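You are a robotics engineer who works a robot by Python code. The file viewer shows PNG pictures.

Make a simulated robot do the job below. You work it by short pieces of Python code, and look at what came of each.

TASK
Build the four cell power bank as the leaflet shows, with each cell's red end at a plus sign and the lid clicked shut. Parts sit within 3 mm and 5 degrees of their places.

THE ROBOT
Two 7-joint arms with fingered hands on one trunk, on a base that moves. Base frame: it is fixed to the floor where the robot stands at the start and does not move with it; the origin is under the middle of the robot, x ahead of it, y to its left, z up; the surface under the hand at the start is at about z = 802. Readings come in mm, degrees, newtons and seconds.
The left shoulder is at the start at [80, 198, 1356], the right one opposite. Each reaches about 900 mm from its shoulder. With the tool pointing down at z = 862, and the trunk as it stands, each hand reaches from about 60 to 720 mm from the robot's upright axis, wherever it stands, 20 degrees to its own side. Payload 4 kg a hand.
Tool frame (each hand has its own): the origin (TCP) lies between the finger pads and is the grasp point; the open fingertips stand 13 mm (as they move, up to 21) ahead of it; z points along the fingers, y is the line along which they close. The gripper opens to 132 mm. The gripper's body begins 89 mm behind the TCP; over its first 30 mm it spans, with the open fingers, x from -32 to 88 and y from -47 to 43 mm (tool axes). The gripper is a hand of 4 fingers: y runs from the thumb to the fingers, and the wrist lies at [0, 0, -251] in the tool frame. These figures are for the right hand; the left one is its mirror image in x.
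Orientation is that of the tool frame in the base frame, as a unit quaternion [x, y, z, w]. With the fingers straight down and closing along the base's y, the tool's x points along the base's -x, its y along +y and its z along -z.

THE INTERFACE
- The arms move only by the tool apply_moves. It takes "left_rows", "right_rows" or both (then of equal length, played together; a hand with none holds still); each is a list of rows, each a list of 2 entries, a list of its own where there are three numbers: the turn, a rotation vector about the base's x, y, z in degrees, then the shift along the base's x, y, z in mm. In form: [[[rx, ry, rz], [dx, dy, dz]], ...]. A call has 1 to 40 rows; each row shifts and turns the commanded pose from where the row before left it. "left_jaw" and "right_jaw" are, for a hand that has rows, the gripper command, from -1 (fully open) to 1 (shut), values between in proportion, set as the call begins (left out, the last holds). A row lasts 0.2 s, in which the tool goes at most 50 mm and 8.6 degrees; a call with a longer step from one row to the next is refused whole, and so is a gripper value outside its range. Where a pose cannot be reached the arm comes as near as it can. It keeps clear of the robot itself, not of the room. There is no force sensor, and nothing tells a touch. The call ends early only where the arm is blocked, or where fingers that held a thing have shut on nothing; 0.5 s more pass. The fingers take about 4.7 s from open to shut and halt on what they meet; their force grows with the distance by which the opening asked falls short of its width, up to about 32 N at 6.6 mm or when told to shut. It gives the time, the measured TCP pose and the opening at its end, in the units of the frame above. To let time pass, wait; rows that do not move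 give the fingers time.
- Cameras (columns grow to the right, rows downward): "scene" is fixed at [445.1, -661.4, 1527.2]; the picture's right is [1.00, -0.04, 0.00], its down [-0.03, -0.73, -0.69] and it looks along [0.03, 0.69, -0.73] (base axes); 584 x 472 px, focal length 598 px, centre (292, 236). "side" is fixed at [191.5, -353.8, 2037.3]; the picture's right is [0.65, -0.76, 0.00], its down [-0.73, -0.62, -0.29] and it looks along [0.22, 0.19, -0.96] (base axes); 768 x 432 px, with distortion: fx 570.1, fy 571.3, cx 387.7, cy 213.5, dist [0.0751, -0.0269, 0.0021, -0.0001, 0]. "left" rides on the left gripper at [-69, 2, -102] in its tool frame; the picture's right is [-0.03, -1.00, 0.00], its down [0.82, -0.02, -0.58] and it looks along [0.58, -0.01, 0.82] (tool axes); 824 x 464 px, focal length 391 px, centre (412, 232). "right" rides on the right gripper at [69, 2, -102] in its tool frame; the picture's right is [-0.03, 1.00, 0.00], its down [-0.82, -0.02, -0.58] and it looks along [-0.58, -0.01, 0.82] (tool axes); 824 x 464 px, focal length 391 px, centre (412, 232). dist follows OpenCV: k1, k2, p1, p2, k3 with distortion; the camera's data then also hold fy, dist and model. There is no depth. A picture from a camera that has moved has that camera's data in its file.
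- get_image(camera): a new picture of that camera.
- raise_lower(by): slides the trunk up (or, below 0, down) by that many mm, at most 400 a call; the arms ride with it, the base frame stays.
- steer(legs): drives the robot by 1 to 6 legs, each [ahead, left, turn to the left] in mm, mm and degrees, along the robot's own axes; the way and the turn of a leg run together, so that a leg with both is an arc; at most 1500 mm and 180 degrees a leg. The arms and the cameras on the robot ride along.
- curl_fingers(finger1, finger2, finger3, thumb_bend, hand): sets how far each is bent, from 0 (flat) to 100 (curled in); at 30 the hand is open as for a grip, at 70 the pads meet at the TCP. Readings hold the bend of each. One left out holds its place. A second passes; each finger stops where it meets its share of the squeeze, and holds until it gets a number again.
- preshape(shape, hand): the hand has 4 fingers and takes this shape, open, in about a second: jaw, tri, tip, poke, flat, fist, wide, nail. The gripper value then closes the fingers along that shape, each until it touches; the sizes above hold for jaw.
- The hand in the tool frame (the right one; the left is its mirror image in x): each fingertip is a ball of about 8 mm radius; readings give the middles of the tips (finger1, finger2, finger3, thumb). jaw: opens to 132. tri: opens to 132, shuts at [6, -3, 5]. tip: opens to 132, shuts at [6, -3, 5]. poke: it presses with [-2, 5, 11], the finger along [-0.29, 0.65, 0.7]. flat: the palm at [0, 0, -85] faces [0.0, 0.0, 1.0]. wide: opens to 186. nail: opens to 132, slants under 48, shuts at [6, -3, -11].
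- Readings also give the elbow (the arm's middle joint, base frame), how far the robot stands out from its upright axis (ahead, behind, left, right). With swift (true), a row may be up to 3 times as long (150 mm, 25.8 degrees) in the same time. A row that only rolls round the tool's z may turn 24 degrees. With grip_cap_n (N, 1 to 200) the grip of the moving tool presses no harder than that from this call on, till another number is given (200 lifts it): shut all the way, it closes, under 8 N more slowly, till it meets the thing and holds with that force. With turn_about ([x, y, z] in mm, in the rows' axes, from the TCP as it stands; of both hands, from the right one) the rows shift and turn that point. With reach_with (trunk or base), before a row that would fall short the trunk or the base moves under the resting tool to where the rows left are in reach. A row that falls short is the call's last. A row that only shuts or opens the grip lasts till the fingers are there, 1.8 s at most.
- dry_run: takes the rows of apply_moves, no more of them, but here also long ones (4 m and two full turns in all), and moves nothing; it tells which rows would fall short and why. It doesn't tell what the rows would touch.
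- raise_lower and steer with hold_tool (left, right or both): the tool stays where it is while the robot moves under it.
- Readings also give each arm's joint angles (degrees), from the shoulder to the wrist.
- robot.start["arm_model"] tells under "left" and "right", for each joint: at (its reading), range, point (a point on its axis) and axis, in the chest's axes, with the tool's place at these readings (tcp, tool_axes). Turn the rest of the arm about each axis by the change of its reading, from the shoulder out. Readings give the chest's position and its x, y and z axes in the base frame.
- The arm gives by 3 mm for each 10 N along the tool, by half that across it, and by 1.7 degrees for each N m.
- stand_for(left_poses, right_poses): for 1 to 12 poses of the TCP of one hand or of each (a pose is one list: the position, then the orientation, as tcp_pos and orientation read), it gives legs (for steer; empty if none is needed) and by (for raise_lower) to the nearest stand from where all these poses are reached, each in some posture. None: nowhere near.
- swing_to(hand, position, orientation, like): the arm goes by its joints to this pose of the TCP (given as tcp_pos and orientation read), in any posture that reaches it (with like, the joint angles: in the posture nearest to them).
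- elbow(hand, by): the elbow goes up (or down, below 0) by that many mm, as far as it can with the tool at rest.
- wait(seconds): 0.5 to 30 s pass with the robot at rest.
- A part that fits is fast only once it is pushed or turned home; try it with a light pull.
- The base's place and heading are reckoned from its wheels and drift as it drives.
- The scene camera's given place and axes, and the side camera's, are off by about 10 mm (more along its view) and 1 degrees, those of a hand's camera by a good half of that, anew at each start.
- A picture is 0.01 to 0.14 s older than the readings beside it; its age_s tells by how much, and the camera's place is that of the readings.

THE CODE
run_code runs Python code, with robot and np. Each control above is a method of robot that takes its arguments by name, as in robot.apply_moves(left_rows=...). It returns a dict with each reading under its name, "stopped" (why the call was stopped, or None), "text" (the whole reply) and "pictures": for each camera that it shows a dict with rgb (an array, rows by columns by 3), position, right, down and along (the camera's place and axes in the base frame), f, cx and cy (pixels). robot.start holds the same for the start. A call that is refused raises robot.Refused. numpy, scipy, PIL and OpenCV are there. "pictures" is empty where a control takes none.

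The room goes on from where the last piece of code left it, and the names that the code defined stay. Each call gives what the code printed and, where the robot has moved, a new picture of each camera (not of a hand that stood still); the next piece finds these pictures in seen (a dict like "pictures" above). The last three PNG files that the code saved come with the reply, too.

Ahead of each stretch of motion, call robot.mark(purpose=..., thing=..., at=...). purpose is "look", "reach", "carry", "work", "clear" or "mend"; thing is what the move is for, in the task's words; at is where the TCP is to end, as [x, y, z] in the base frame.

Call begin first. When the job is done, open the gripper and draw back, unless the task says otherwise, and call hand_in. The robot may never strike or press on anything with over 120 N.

Request:
begin()

```text
The code runs in /workdir/runs/start0.
t: 0.0
left_tcp_pos: [385.4, 56.0, 1003.0]
left_orientation: [0.0, 1.0, 0.0, 0.0]
left_width: 131.9
left_shape: jaw
left_bend: [30.0, 30.0, 30.0, 30.0]
left_fingertips: [[-17.8, 73.9, 5.8], [17.6, 73.4, 4.1], [17.8, -73.8, 5.2], [-17.6, -73.5, 4.7]]
left_joint angles: [-25.0, -38.2, 88.3, 67.7, 106.4, 163.2, -138.6]
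left_elbow: [122.8, 176.9, 1145.1]
right_tcp_pos: [336.9, -193.9, 1001.9]
right_orientation: [0.001, 1.0, 0.0, 0.0]
right_width: 131.9
right_shape: jaw
right_bend: [30.0, 30.0, 30.0, 30.0]
right_fingertips: [[18.1, 73.6, 5.8], [-18.1, 73.5, 5.2], [-17.7, -73.1, 5.2], [18.1, -73.5, 4.8]]
right_joint angles: [-0.8, -59.7, 89.4, 88.3, 105.8, 163.9, 16.7]
right_elbow: [50.0, -197.9, 1140.9]
trunk travel left (down, up): [-765.0, 75.0]
robot x, y, heading: [2.3, -1.6, 0.3]
stands out: [479.0, 275.0, 316.0, 277.0]
chest position: [1.0, -0.2, 1356.1]
chest axes: [[1.0, 0.0, -0.0009], [0.0, 1.0, 0.0003], [0.0009, -0.0003, 1.0]]
at 0 s; pictures: scene, right, left, side
```

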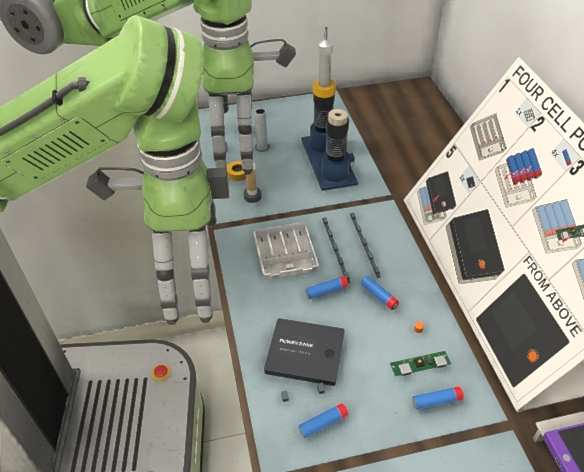

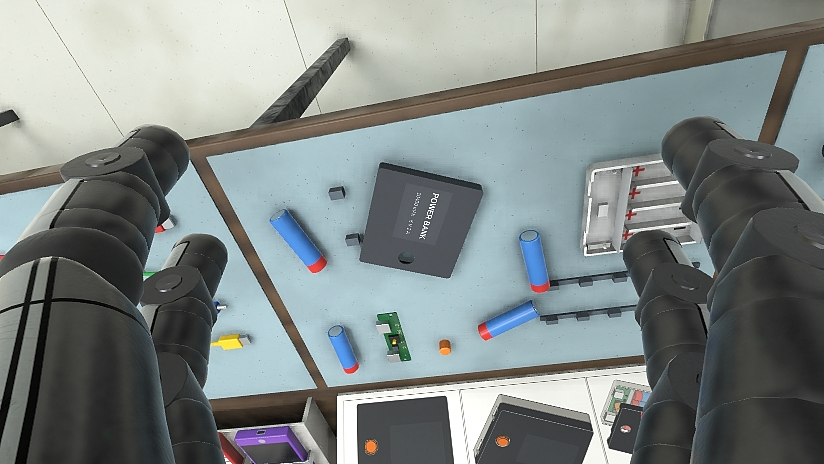

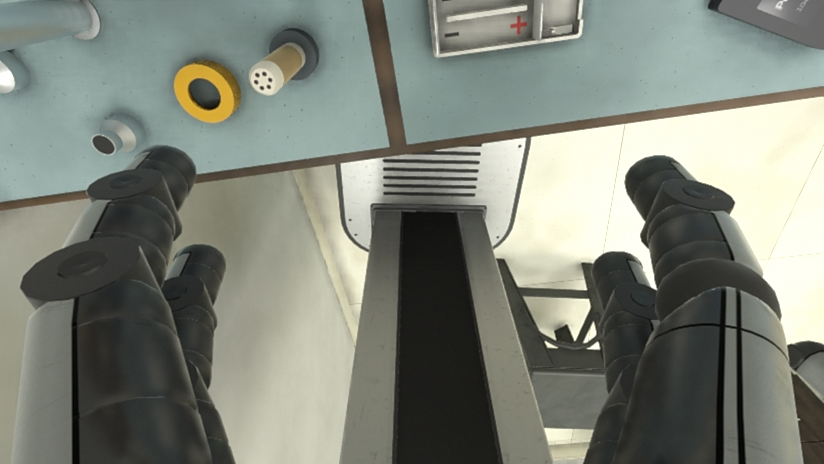

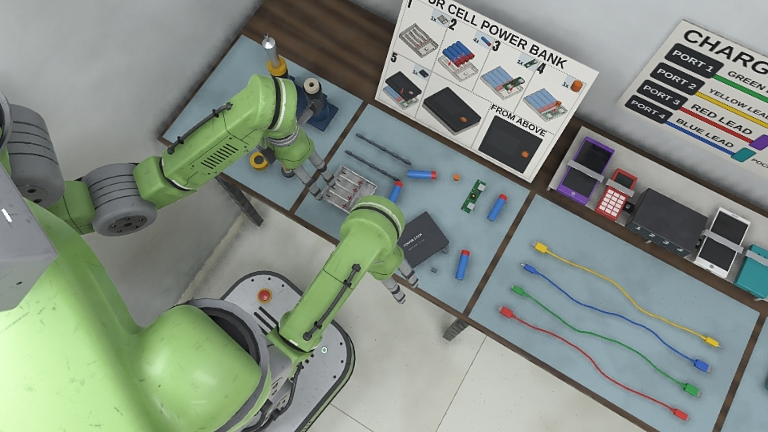

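```python
import cv2, numpy as np
from PIL import Image
print(robot.start.keys())
P=robot.start['pictures']
for k,v in P.items():
    print(k,{a:(b if a!='rgb' else b.shape) for a,b in v.items()})
def crop(p,x0,y0,x1,y1,s,name):
    im=p['rgb'] if isinstance(p,dict) else p
    c=im[y0:y1,x0:x1]
    c=cv2.resize(c,None,fx=s,fy=s,interpolation=cv2.INTER_CUBIC)
    Image.fromarray(c).save(name)
crop(P['side'],370,0,610,190,6,'a.png')
crop(P['scene'],400,50,584,420,4,'b.png')
crop(P['right'],250,140,710,464,3,'c.png')
print(robot.start['arm_model'])
```

```text
dict_keys(['stopped', 'text', 't', 'left_tcp_pos', 'left_orientation', 'left_width', 'left_shape', 'left_bend', 'left_fingertips', 'left_joint angles', 'left_elbow', 'right_tcp_pos', 'right_orientation', 'right_width', 'right_shape', 'right_bend', 'right_fingertips', 'right_joint angles', 'right_elbow', 'trunk travel left (down, up)', 'robot x, y, heading', 'stands out', 'chest position', 'chest axes', 'pictures', 'arm_model'])
scene {'position': array([ 445.1, -661.4, 1527.2]), 'right': array([ 0.9992, -0.041 ,  0.    ]), 'down': array([-0.0299, -0.7272, -0.6857]), 'along': array([ 0.0281,  0.6852, -0.7279]), 'f': 598.0, 'cx': 292.0, 'cy': 236.0, 'age_s': 0.129, 'rgb': (472, 584, 3)}
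right {'position': array([ 267.4, -193.1, 1105.2]), 'right': array([2.530e-02, 9.997e-01, 2.000e-04]), 'down': array([ 0.8171, -0.0208,  0.5761]), 'along': array([ 0.5759, -0.0143, -0.8174]), 'f': 391.3, 'cx': 412.0, 'cy': 232.0, 'age_s': 0.133, 'rgb': (464, 824, 3)}
left {'position': array([ 454.1,   57.6, 1104.1]), 'right': array([ 2.470e-02, -9.997e-01, -2.000e-04]), 'down': array([-0.816 , -0.0203,  0.5776]), 'along': array([-0.5774, -0.0141, -0.8163]), 'f': 391.3, 'cx': 412.0, 'cy': 232.0, 'age_s': 0.133, 'rgb': (464, 824, 3)}
side {'position': array([ 191.5, -353.8, 2037.3]), 'right': array([ 0.6498, -0.7601,  0.    ]), 'down': array([-0.7264, -0.621 , -0.2944]), 'along': array([ 0.2238,  0.1913, -0.9557]), 'f': 570.1, 'cx': 387.7, 'cy': 213.5, 'fy': 571.3, 'dist': array([ 0.0751, -0.0269,  0.0021, -0.0001,  0.    ]), 'model': 'radial', 'age_s': 0.127, 'rgb': (432, 768, 3)}
{'left': {'at': [-24.95, -38.16, 88.33, 67.74, 106.41, 163.25, -138.63], 'range': [[-107.0, 107.0], [-66.0, 124.0], [-26.0, 95.0], [2.0, 147.0], [-164.0, 164.0], [-164.0, 164.0], [-172.0, 172.0]], 'point': [[78.7, 197.9, 100.2], [78.8, 197.9, 0.2], [-15.2, 241.6, -132.0], [122.7, 177.5, -211.8], [216.2, 134.0, -197.8], [382.4, 56.6, -100.5], [382.5, 56.6, -170.5]], 'axis': [[-0.0009, 0.0003, 1.0], [-0.4219, -0.9066, -0.0001], [-0.4219, -0.9066, -0.0001], [-0.4219, -0.9066, -0.0001], [-0.8008, 0.3727, -0.4689], [-0.6505, 0.5724, 0.4992], [-0.0011, 0.0004, 1.0]], 'slides': [False, False, False, False, False, False, False], 'tcp': [382.7, 56.5, -351.9], 'tool_axes': [[-1.0, -0.0001, -0.0011], [-0.0001, 1.0, -0.0004], [0.0011, -0.0004, -1.0]]}, 'right': {'at': [-0.83, -59.72, 89.44, 88.33, 105.82, 163.86, 16.66], 'range': [[-107.0, 107.0], [-66.0, 124.0], [-26.0, 95.0], [2.0, 147.0], [-164.0, 164.0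], [-164.0, 164.0], [-172.0, 172.0]], 'point': [[78.7, -197.1, 100.3], [78.8, -197.2, 0.3], [-66.2, -199.3, -84.5], [48.5, -197.7, -212.4], [151.6, -196.2, -198.2], [334.6, -193.5, -100.5], [334.6, -193.5, -170.5]], 'axis': [[0.0009, -0.0003, -1.0], [0.0145, -0.9999, 0.0003], [0.0145, -0.9999, 0.0003], [0.0145, -0.9999, 0.0003], [0.882, 0.013, 0.4711], [0.8301, 0.2481, -0.4994], [0.0011, -0.0003, -1.0]], 'slides': [False, False, False, False, False, False, False], 'tcp': [334.8, -193.5, -351.8], 'tool_axes': [[-1.0, 0.0, -0.0011], [0.0, 1.0, -0.0003], [0.0011, -0.0003, -1.0]]}}
at 0 s; pictures: a.png, b.png, c.png
```

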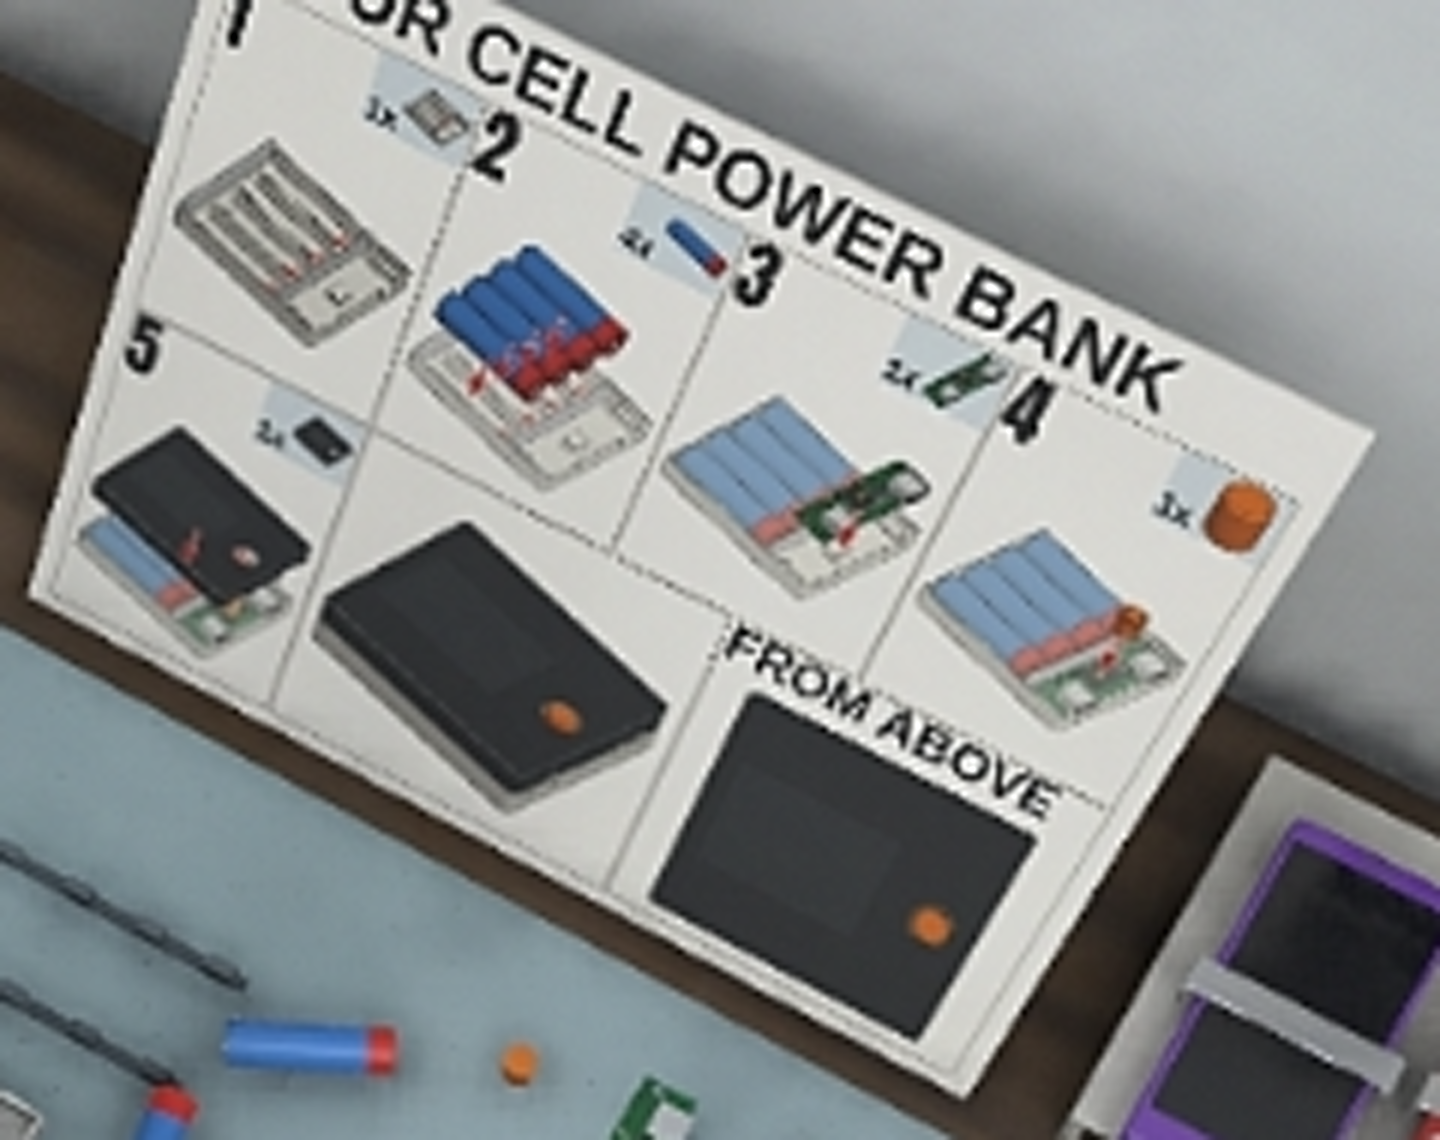

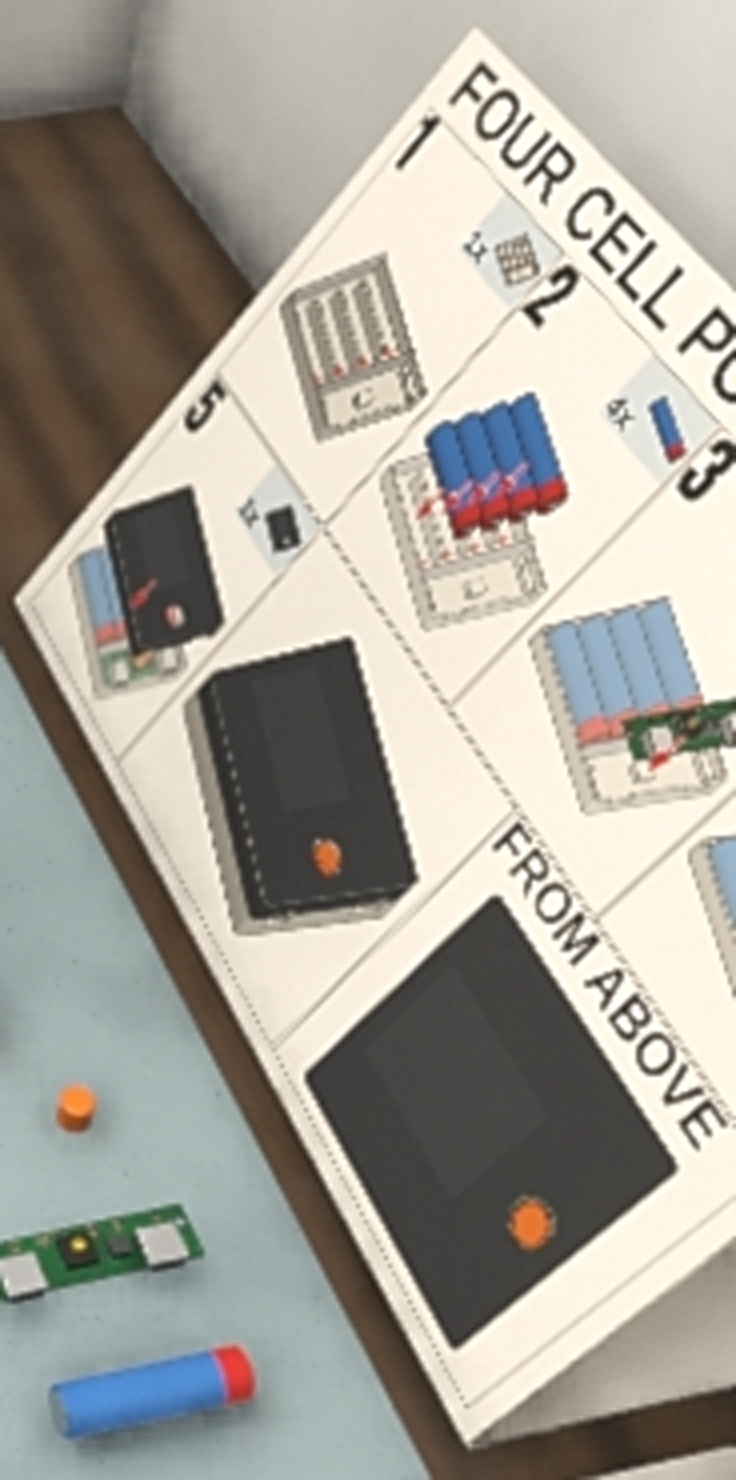

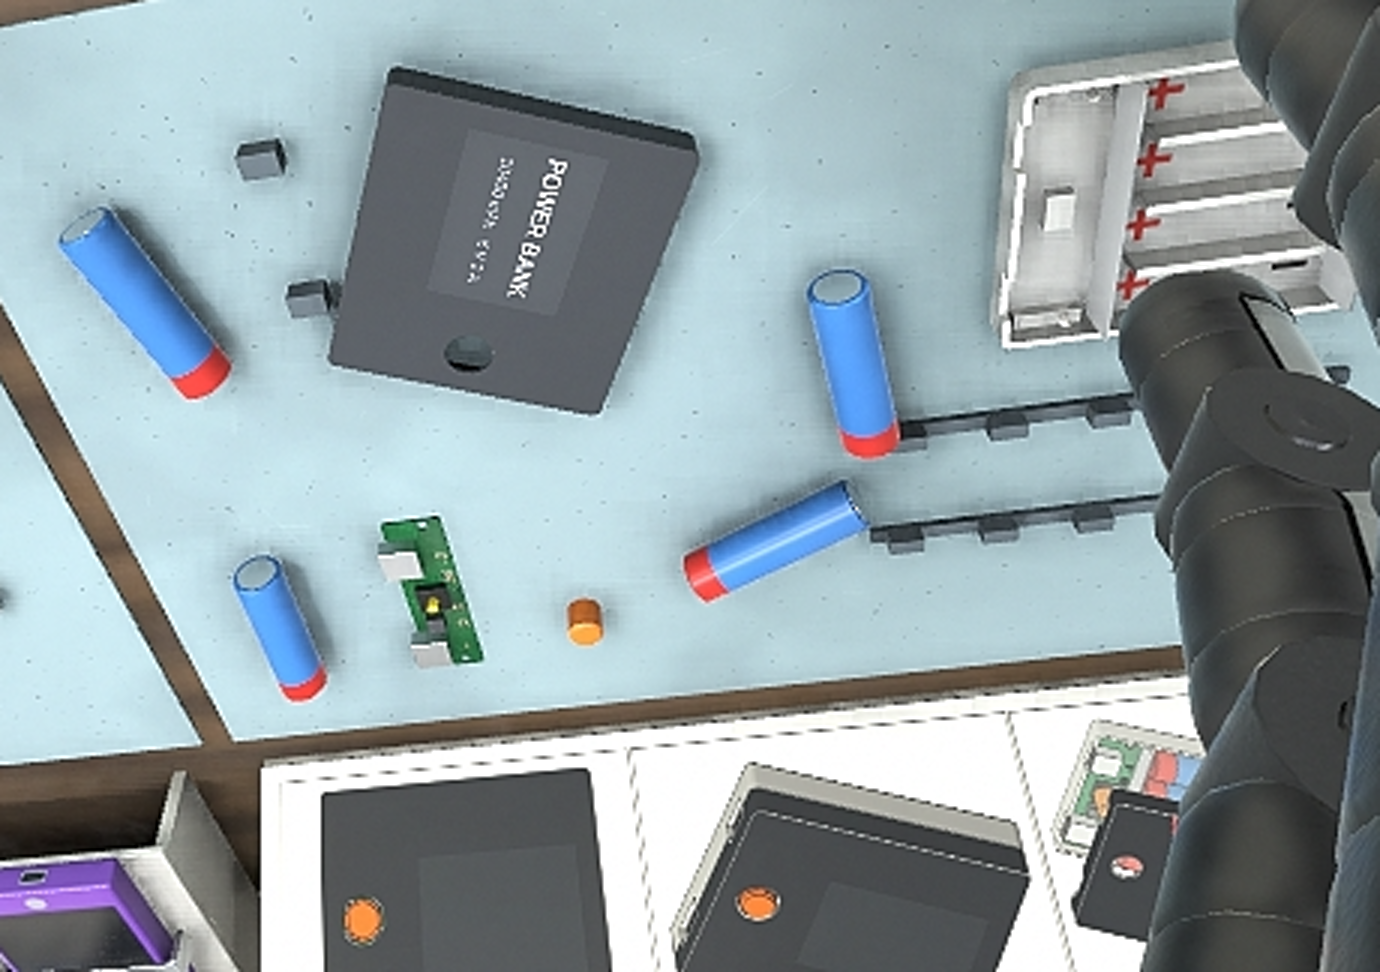

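```python
from scipy.spatial.transform import Rotation as Rot
def cam_R(p): return np.array([p['right'],p['down'],p['along']])
def proj(p,X):
    X=np.asarray(X,float); sh=X.shape[:-1]
    c=(X.reshape(-1,3)-p['position'])@cam_R(p).T
    x=c[:,0]/c[:,2]; y=c[:,1]/c[:,2]
    if 'dist' in p:
        k1,k2,p1,p2,k3=p['dist']; r2=x*x+y*y
        f=1+k1*r2+k2*r2**2+k3*r2**3
        x,y=x*f+2*p1*x*y+p2*(r2+2*x*x), y*f+p1*(r2+2*y*y)+2*p2*x*y
    return np.stack([p['f']*x+p['cx'],p.get('fy',p['f'])*y+p['cy']],-1).reshape(*sh,2)
def ray(p,uv):
    uv=np.asarray(uv,float)
    if 'dist' in p:
        K=np.array([[p['f'],0,p['cx']],[0,p['fy'],p['cy']],[0,0,1]])
        xy=cv2.undistortPoints(uv.reshape(1,1,2),K,np.array(p['dist'])).ravel()
    else: xy=np.array([(uv[0]-p['cx'])/p['f'],(uv[1]-p['cy'])/p['f']])
    d=np.array([xy[0],xy[1],1])@cam_R(p)
    return d/np.linalg.norm(d)
def onz(p,uv,z):
    d=ray(p,uv); return p['position']+d*(z-p['position'][2])/d[2]
def tri(obs):
    A=np.zeros((3,3));b=np.zeros(3)
    for p,uv in obs:
        d=ray(p,uv);M=np.eye(3)-np.outer(d,d);A+=M;b+=M@p['position']
    X=np.linalg.solve(A,b)
    return X,[np.round(proj(p,X)-uv,1) for p,uv in obs]
def ortho(p,z,x0,x1,y0,y1,s,name=None,grid=20):
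    # picture: right=+x, up=+y
    xs=np.arange(x0,x1,1/s); ys=np.arange(y1,y0,-1/s)
    X,Y=np.meshgrid(xs,ys)
    uv=proj(p,np.stack([X,Y,np.full_like(X,z)],-1)).astype(np.float32)
    im=cv2.remap(p['rgb'],uv[...,0],uv[...,1],cv2.INTER_CUBIC)
    if grid:
        ov=im.copy()
        for x in np.arange(np.ceil(x0/grid)*grid,x1,grid):
            u=int(round((x-x0)*s)); cv2.line(ov,(u,0),(u,im.shape[0]),(255,255,0),1)
        for y in np.arange(np.ceil(y0/grid)*grid,y1,grid):
            v=int(round((y1-y)*s)); cv2.line(ov,(0,v),(im.shape[1],v),(255,255,0),1)
        im=cv2.addWeighted(im,.7,ov,.3,0)
        for x in np.arange(np.ceil(x0/grid)*grid,x1,grid):
            cv2.putText(im,str(int(x)),(int((x-x0)*s)+1,12),0,.4,(255,0,0),1)
        for y in np.arange(np.ceil(y0/grid)*grid,y1,grid):
            cv2.putText(im,str(int(y)),(0,int((y1-y)*s)-2),0,.4,(255,0,0),1)
    if name: Image.fromarray(im).save(name)
    return im
ortho(P['scene'],802,340,720,-300,140,2.5,'a.png')
ortho(P['right'],802,340,720,-300,140,2.5,'b.png')
ortho(P['side'],802,340,720,-300,140,2.5,'c.png');
```

```text
at 0 s; pictures: a.png, b.png, c.png
```

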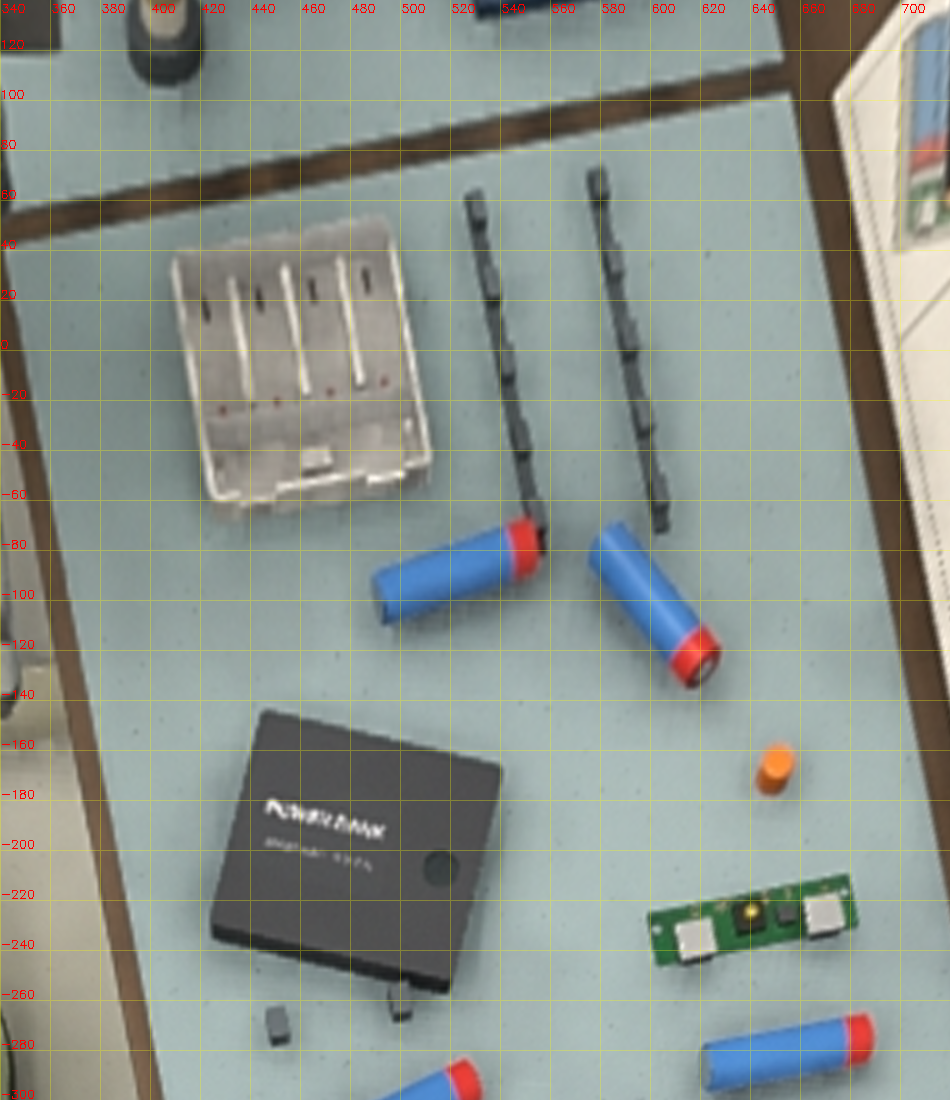

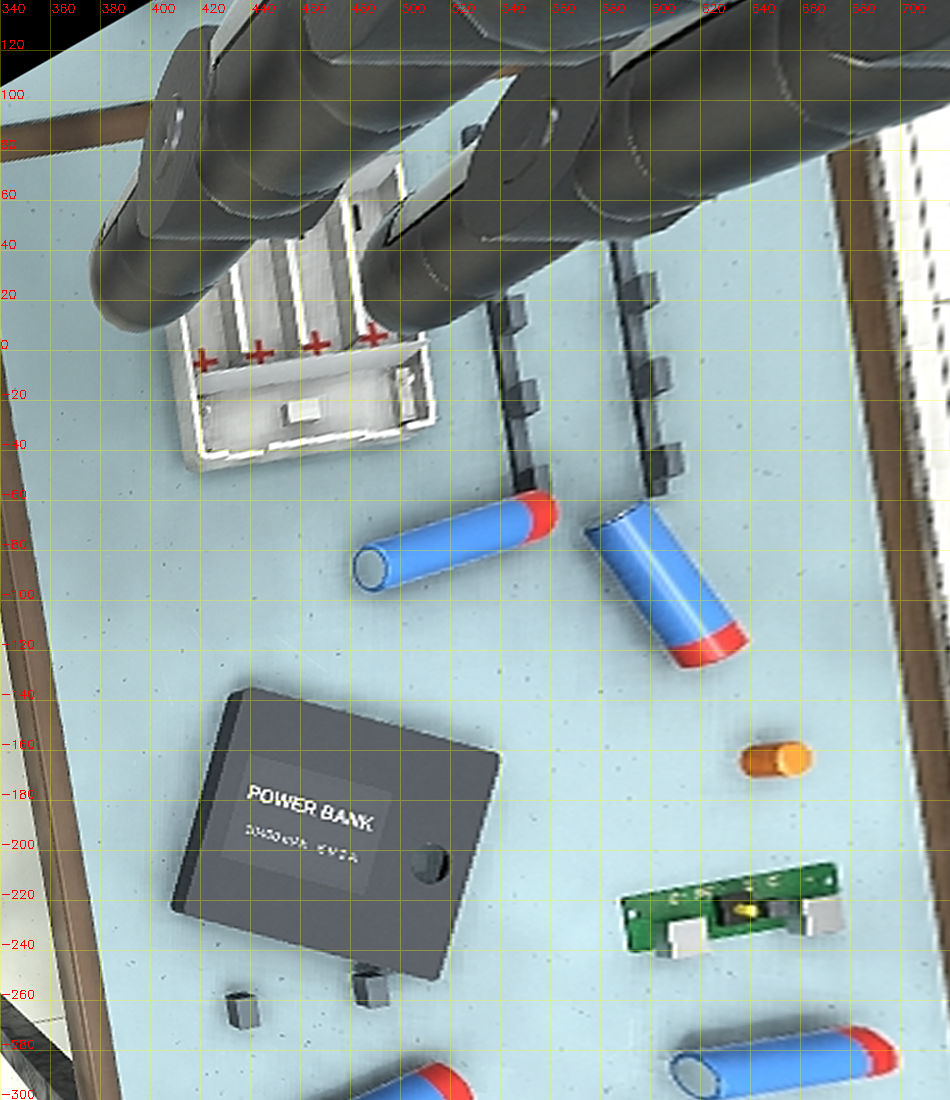

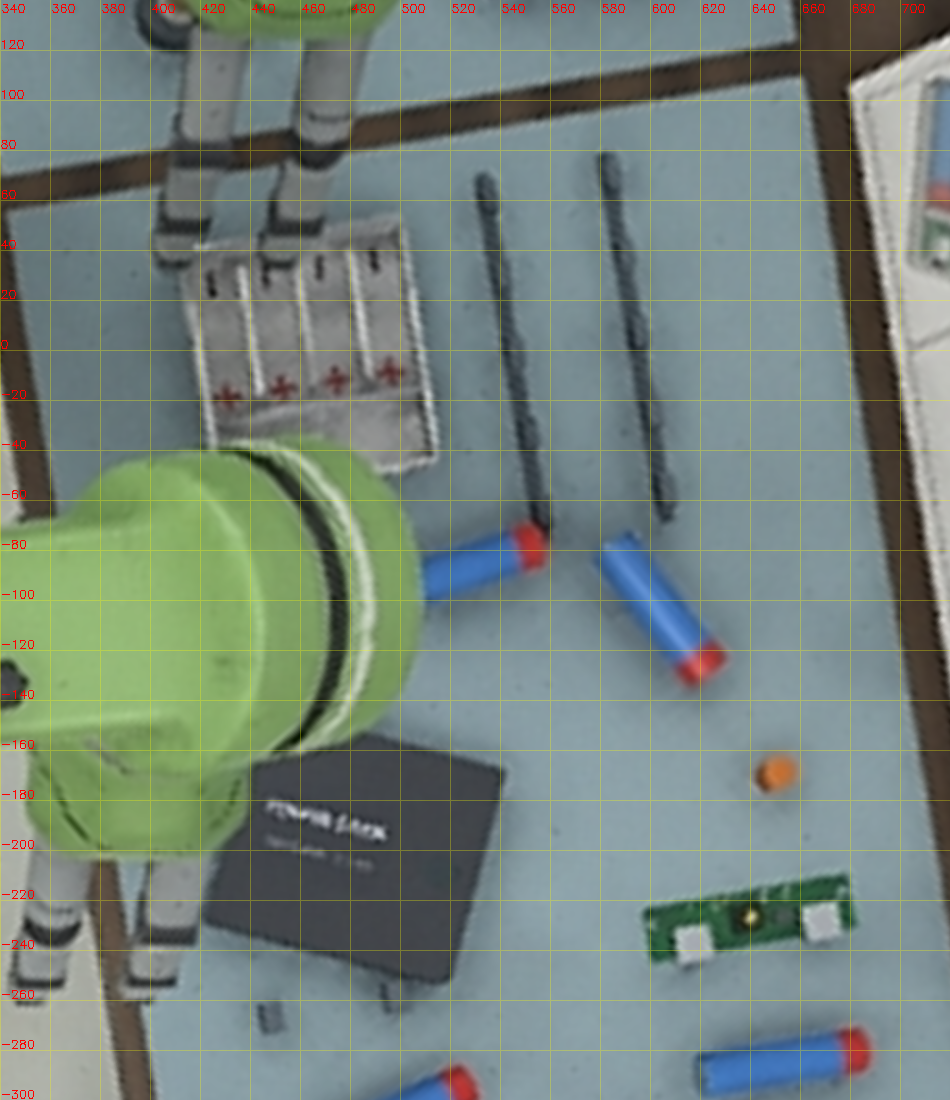

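```python
def avg(cam,n=8):
    ps=[robot.get_image(camera=cam)['pictures'][cam] for _ in range(n)]
    q=dict(ps[-1]); q['rgb']=np.clip(np.mean([p['rgb'].astype(float) for p in ps],0)+.5,0,255).astype(np.uint8)
    return q
r=robot.get_image(camera='scene'); print(r.keys(), r['text'])
A0={c:avg(c) for c in ['scene','side','left','right']}
def cropg(p,x0,y0,x1,y1,s,name=None,step=10,pts=None):
    im=p['rgb'] if isinstance(p,dict) else p
    M=np.array([[s,0,-x0*s],[0,s,-y0*s]],float)
    c=cv2.warpAffine(im,M,(int((x1-x0)*s),int((y1-y0)*s)),flags=cv2.INTER_CUBIC)
    if step:
        for x in range(int(np.ceil(x0/step)*step),x1,step):
            u=int((x-x0)*s); cv2.line(c,(u,0),(u,6),(255,0,0),1); cv2.putText(c,str(x),(u-10,17),0,.35,(255,0,0),1)
        for y in range(int(np.ceil(y0/step)*step),y1,step):
            v=int((y-y0)*s); cv2.line(c,(0,v),(6,v),(255,0,0),1); cv2.putText(c,str(y),(8,v+4),0,.35,(255,0,0),1)
    if pts is not None:
        for q in pts:
            cv2.drawMarker(c,(int(round((q[0]-x0)*s)),int(round((q[1]-y0)*s))),(255,0,255),cv2.MARKER_CROSS,9,1)
    if name: Image.fromarray(c).save(name)
    return c
cropg(A0['scene'],240,210,340,290,12,'a.png')
cropg(A0['right'],570,140,720,270,8,'b.png')
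cropg(A0['left'],410,0,600,80,7,'c.png');
```

```text
dict_keys(['stopped', 'text', 'taken', 'pictures']) taken
at 0 s; pictures: a.png, b.png, c.png
```

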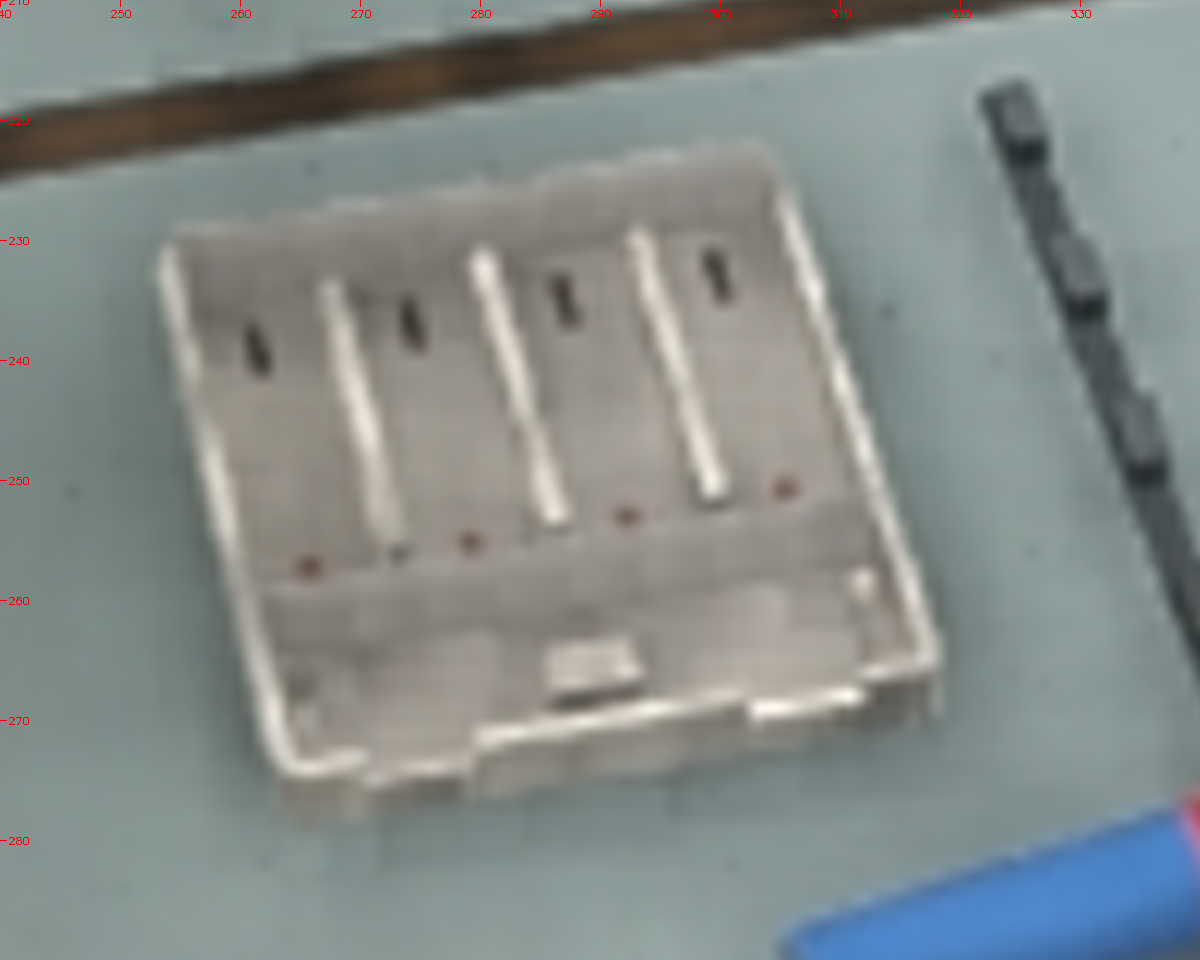

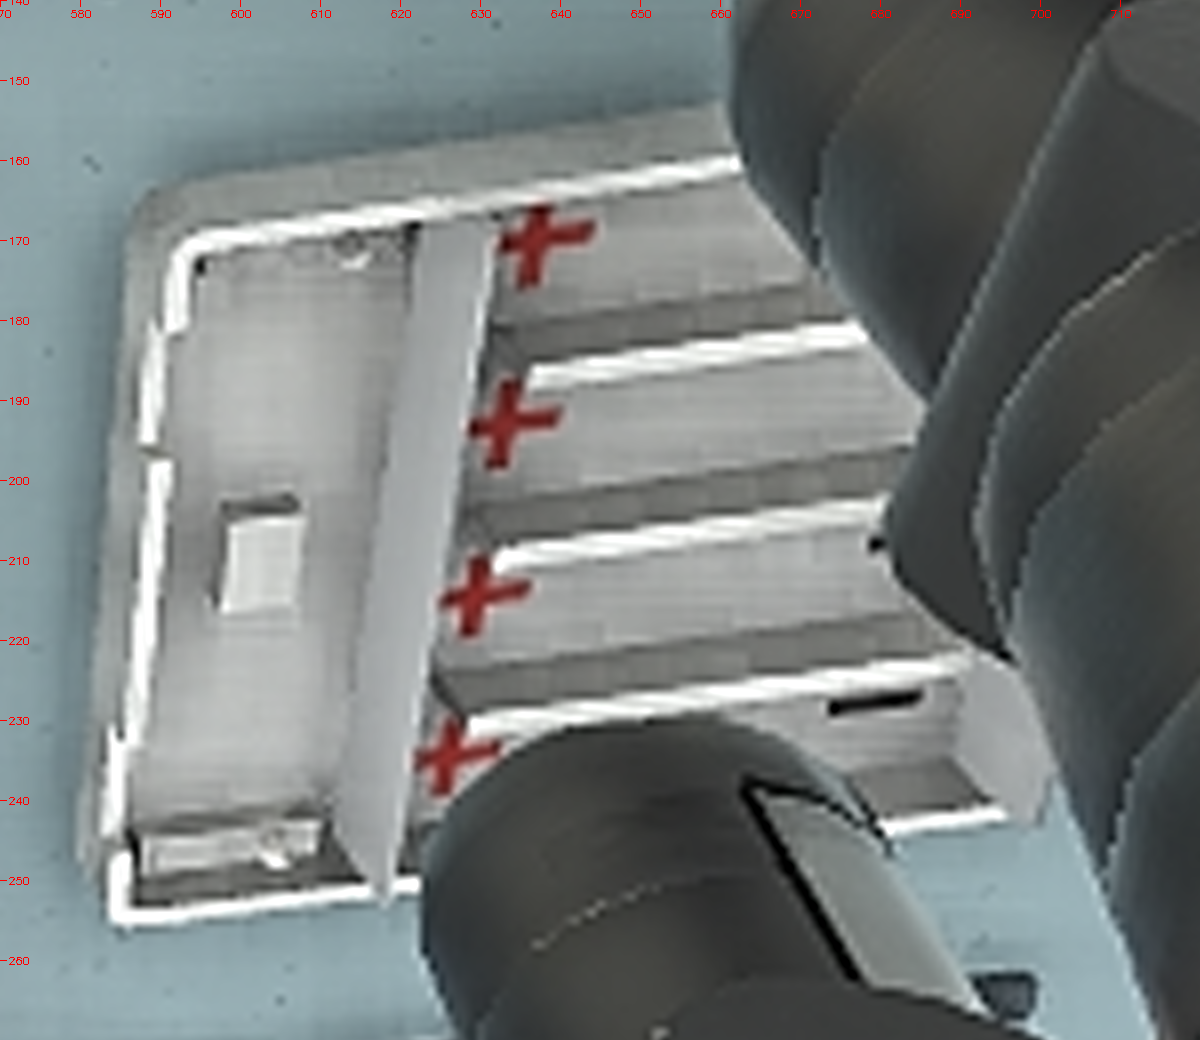

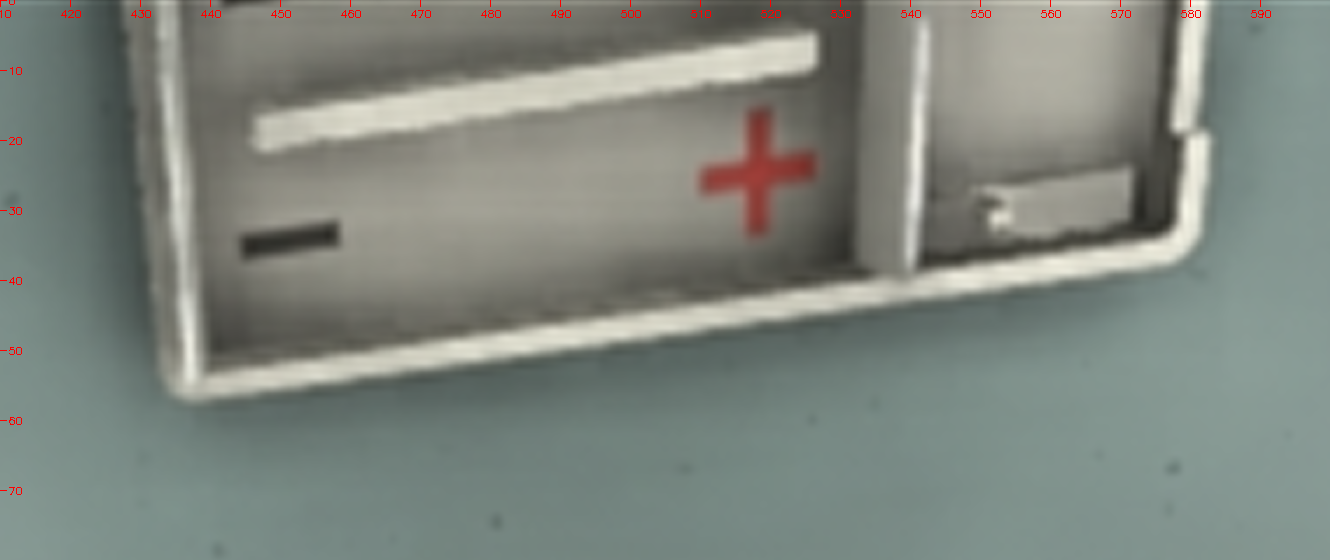

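```python
S=robot.start
def T_of(r,h): return np.array(r[h+'_tcp_pos'],float), Rot.from_quat(r[h+'_orientation']).as_matrix()
def tips_w(r,h):
    t,R=T_of(r,h); return np.array(r[h+'_fingertips'])@R.T+t
def sphere_outline(p,C,rad,n=60):
    v=C-p['position'];D=np.linalg.norm(v);v/=D
    a=np.cross(v,[0.3,0.2,1.]);a/=np.linalg.norm(a);b=np.cross(v,a)
    c=C-v*rad*rad/D; rr=rad*np.sqrt(1-rad*rad/D/D)
    th=np.linspace(0,2*np.pi,n,endpoint=False)
    return proj(p,c+rr*(np.outer(np.cos(th),a)+np.outer(np.sin(th),b)))
def show(p,box,s,name,curves=(),pts=(),step=20):
    x0,y0,x1,y1=box
    c=cropg(p,x0,y0,x1,y1,s,None,step,pts)
    for cv in curves:
        q=((np.asarray(cv)-[x0,y0])*s*16).astype(np.int32)
        cv2.polylines(c,[q],len(cv)>2,(255,255,0),1,cv2.LINE_AA,4)
    if name: Image.fromarray(c).save(name)
    return c
for h,n in(('right','a.png'),('left','b.png')):
    W=tips_w(S,h)
    show(A0[h],(0,0,824,464),2,n,[sphere_outline(A0[h],w,8) for w in W],step=50)
W=np.vstack([tips_w(S,'right'),tips_w(S,'left')])
a=show(A0['scene'],(140,100,290,340),4,None,[sphere_outline(A0['scene'],w,8) for w in W])
b=show(A0['side'],(260,100,440,340),4,None,[sphere_outline(A0['side'],w,8) for w in W])
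Image.fromarray(np.hstack([a,b])).save('c.png')
```

```text
at 0 s; pictures: a.png, b.png, c.png
```

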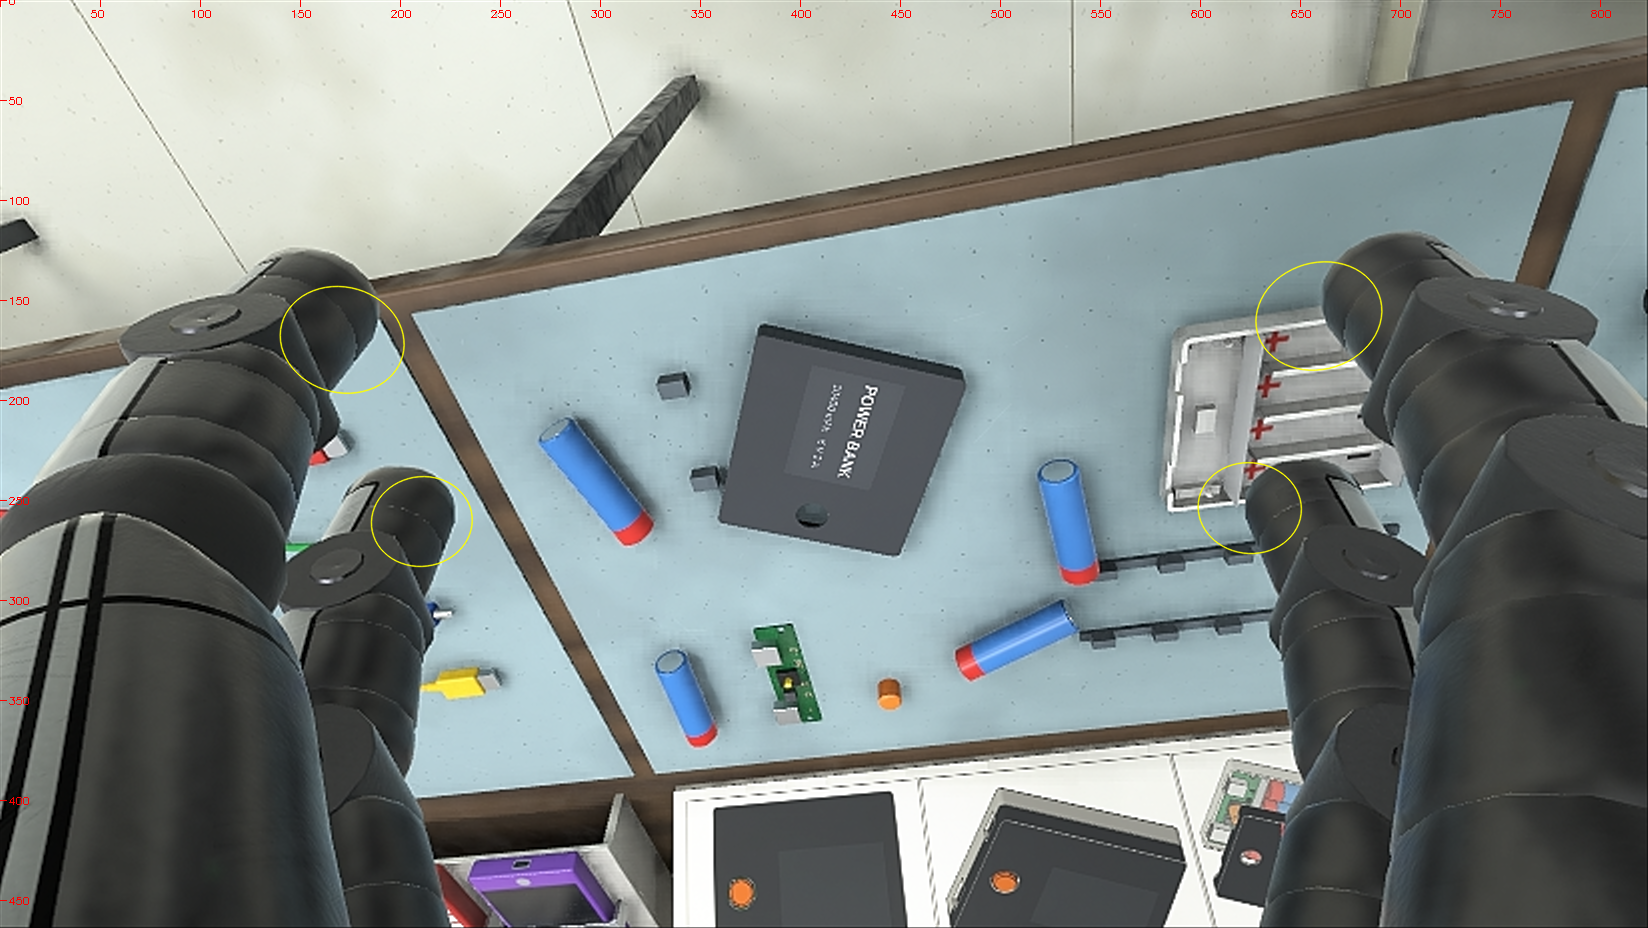

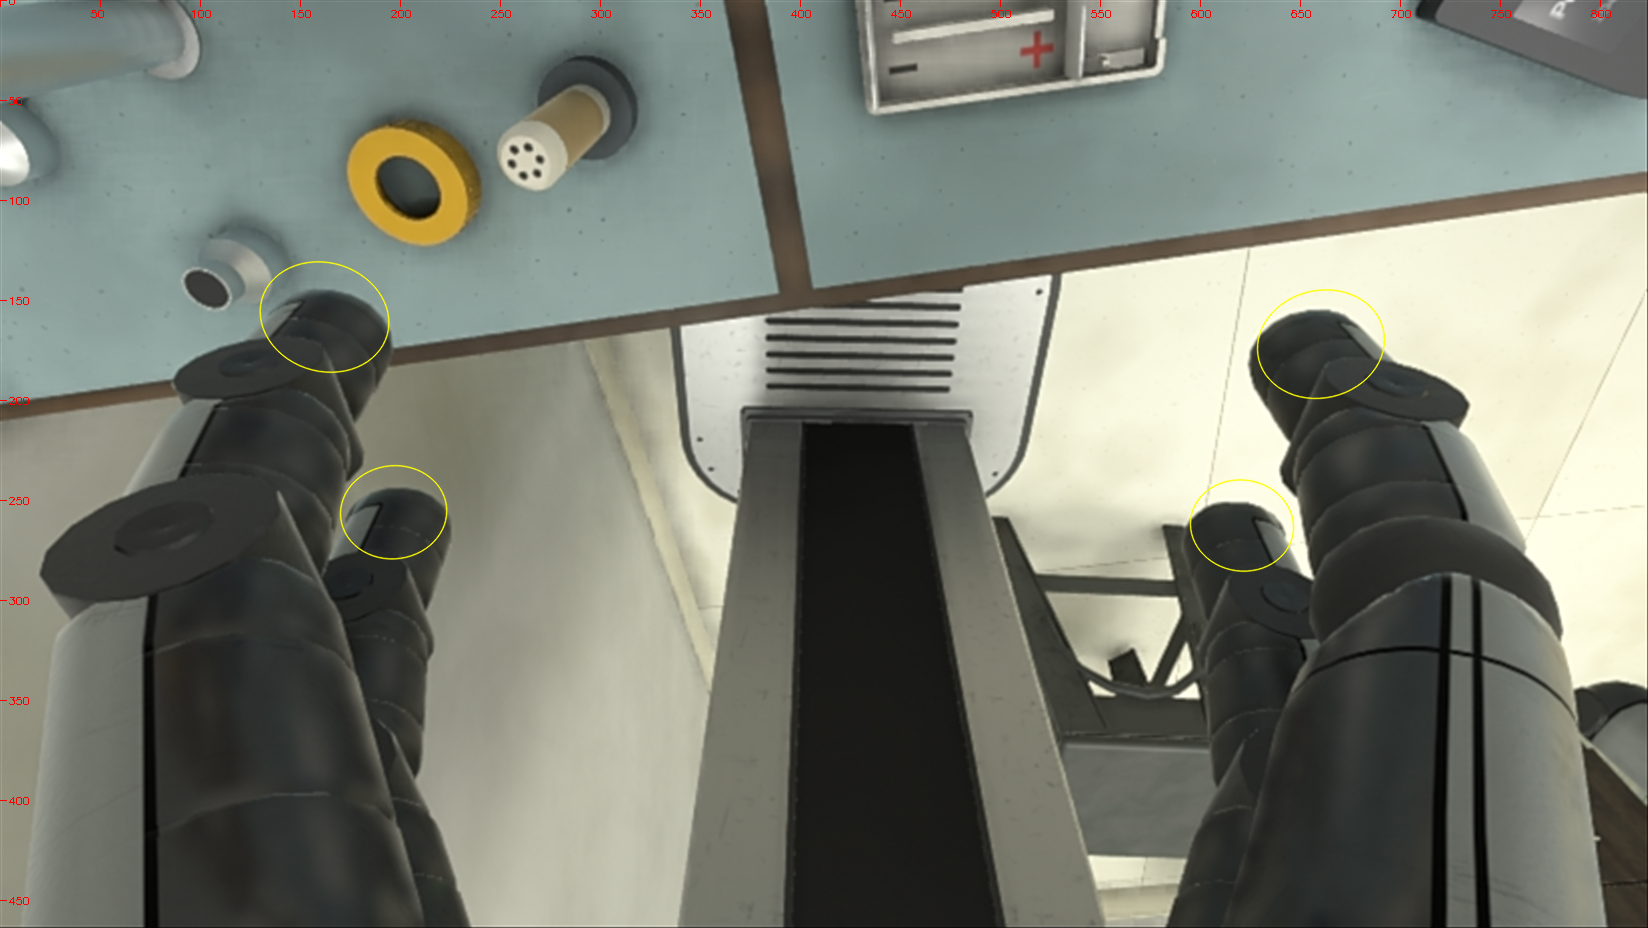

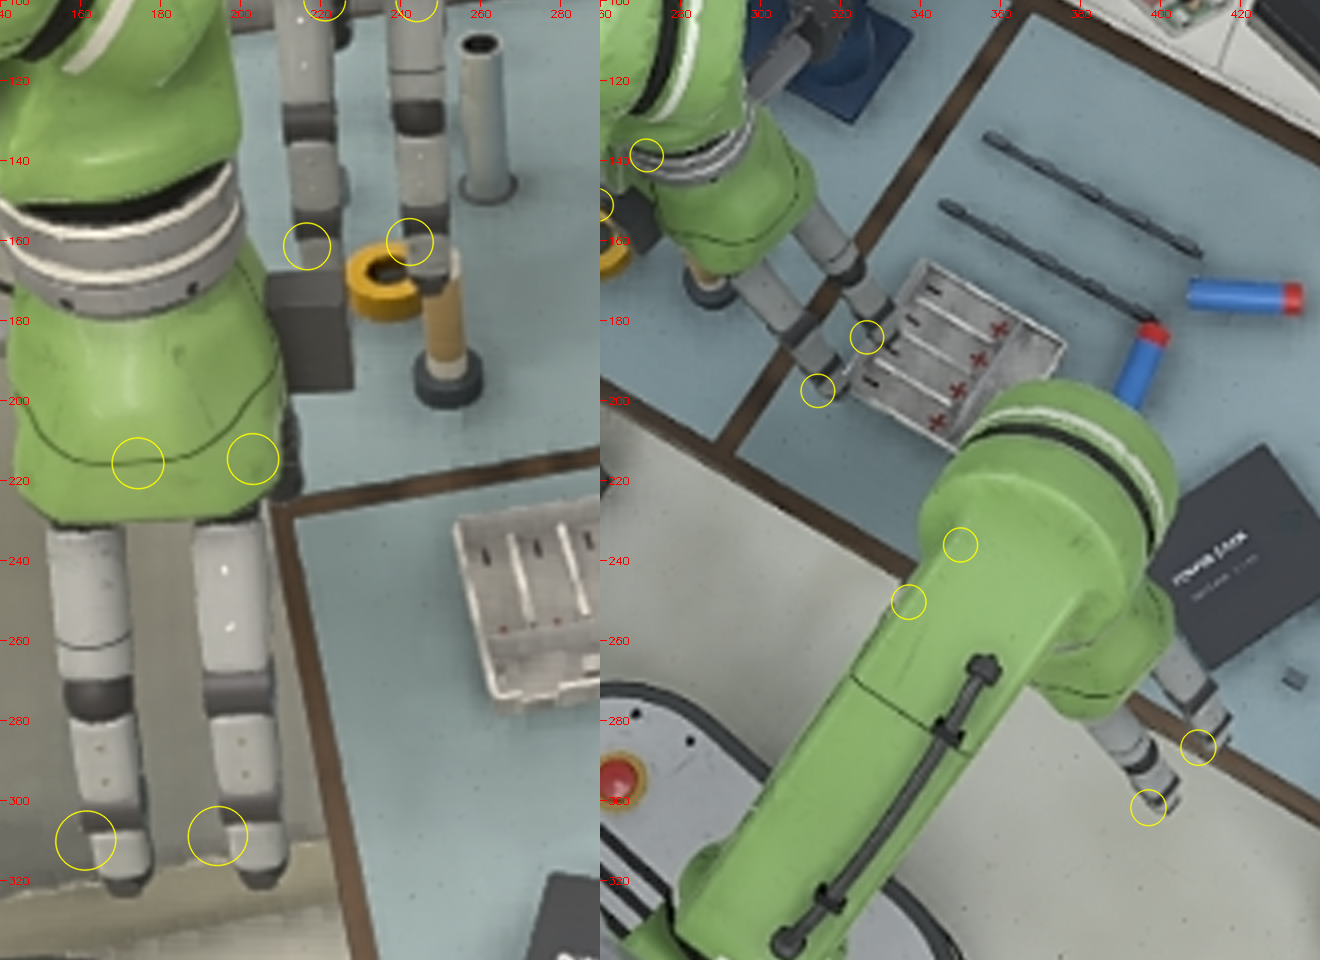

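```python
from scipy.optimize import least_squares
from scipy.ndimage import map_coordinates, gaussian_filter1d
def corr(p,c):
    # c: rotvec(deg) and shift (mm) in camera axes
    q=dict(p); R=cam_R(p); u,_,vt=np.linalg.svd(R); R=u@vt
    q['position']=p['position']+np.asarray(c[3:6])@R
    R2=Rot.from_rotvec(np.radians(c[:3])).as_matrix().T@R
    q['right'],q['down'],q['along']=R2
    return q
def in_tool(p,r,h):
    t,R=T_of(r,h); q=dict(p); q['position']=(p['position']-t)@R
    for k in('right','down','along'): q[k]=p[k]@R
    return q
for h in('right','left'):
    q=in_tool(P[h],S,h); print(h,q['position'],q['right'],q['down'],q['along'])
    print(A0[h]['position'],A0[h]['along'])
a=cropg(A0['right'],110,110,240,290,5);b=cropg(A0['right'],610,105,740,285,5)
Image.fromarray(np.hstack([a,b])).save('a.png')
a=cropg(A0['left'],110,130,240,310,5);b=cropg(A0['left'],580,135,710,315,5)
Image.fromarray(np.hstack([a,b])).save('b.png')
```

```text
right [  69.501461      0.66099854 -103.3       ] [-2.33005514e-02  9.99748601e-01 -2.00000000e-04] [-0.81713997 -0.01916576 -0.5761    ] [-0.57592745 -0.01314817  0.8174    ]
[ 267.4 -193.1 1105.2] [ 0.5759 -0.0143 -0.8174]
left [ -68.7    1.6 -101.1] [-2.470e-02 -9.997e-01  2.000e-04] [ 0.816  -0.0203 -0.5776] [ 0.5774 -0.0141  0.8163]
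[ 454.1   57.6 1104.1] [-0.5774 -0.0141 -0.8163]
at 0 s; pictures: a.png, b.png
```

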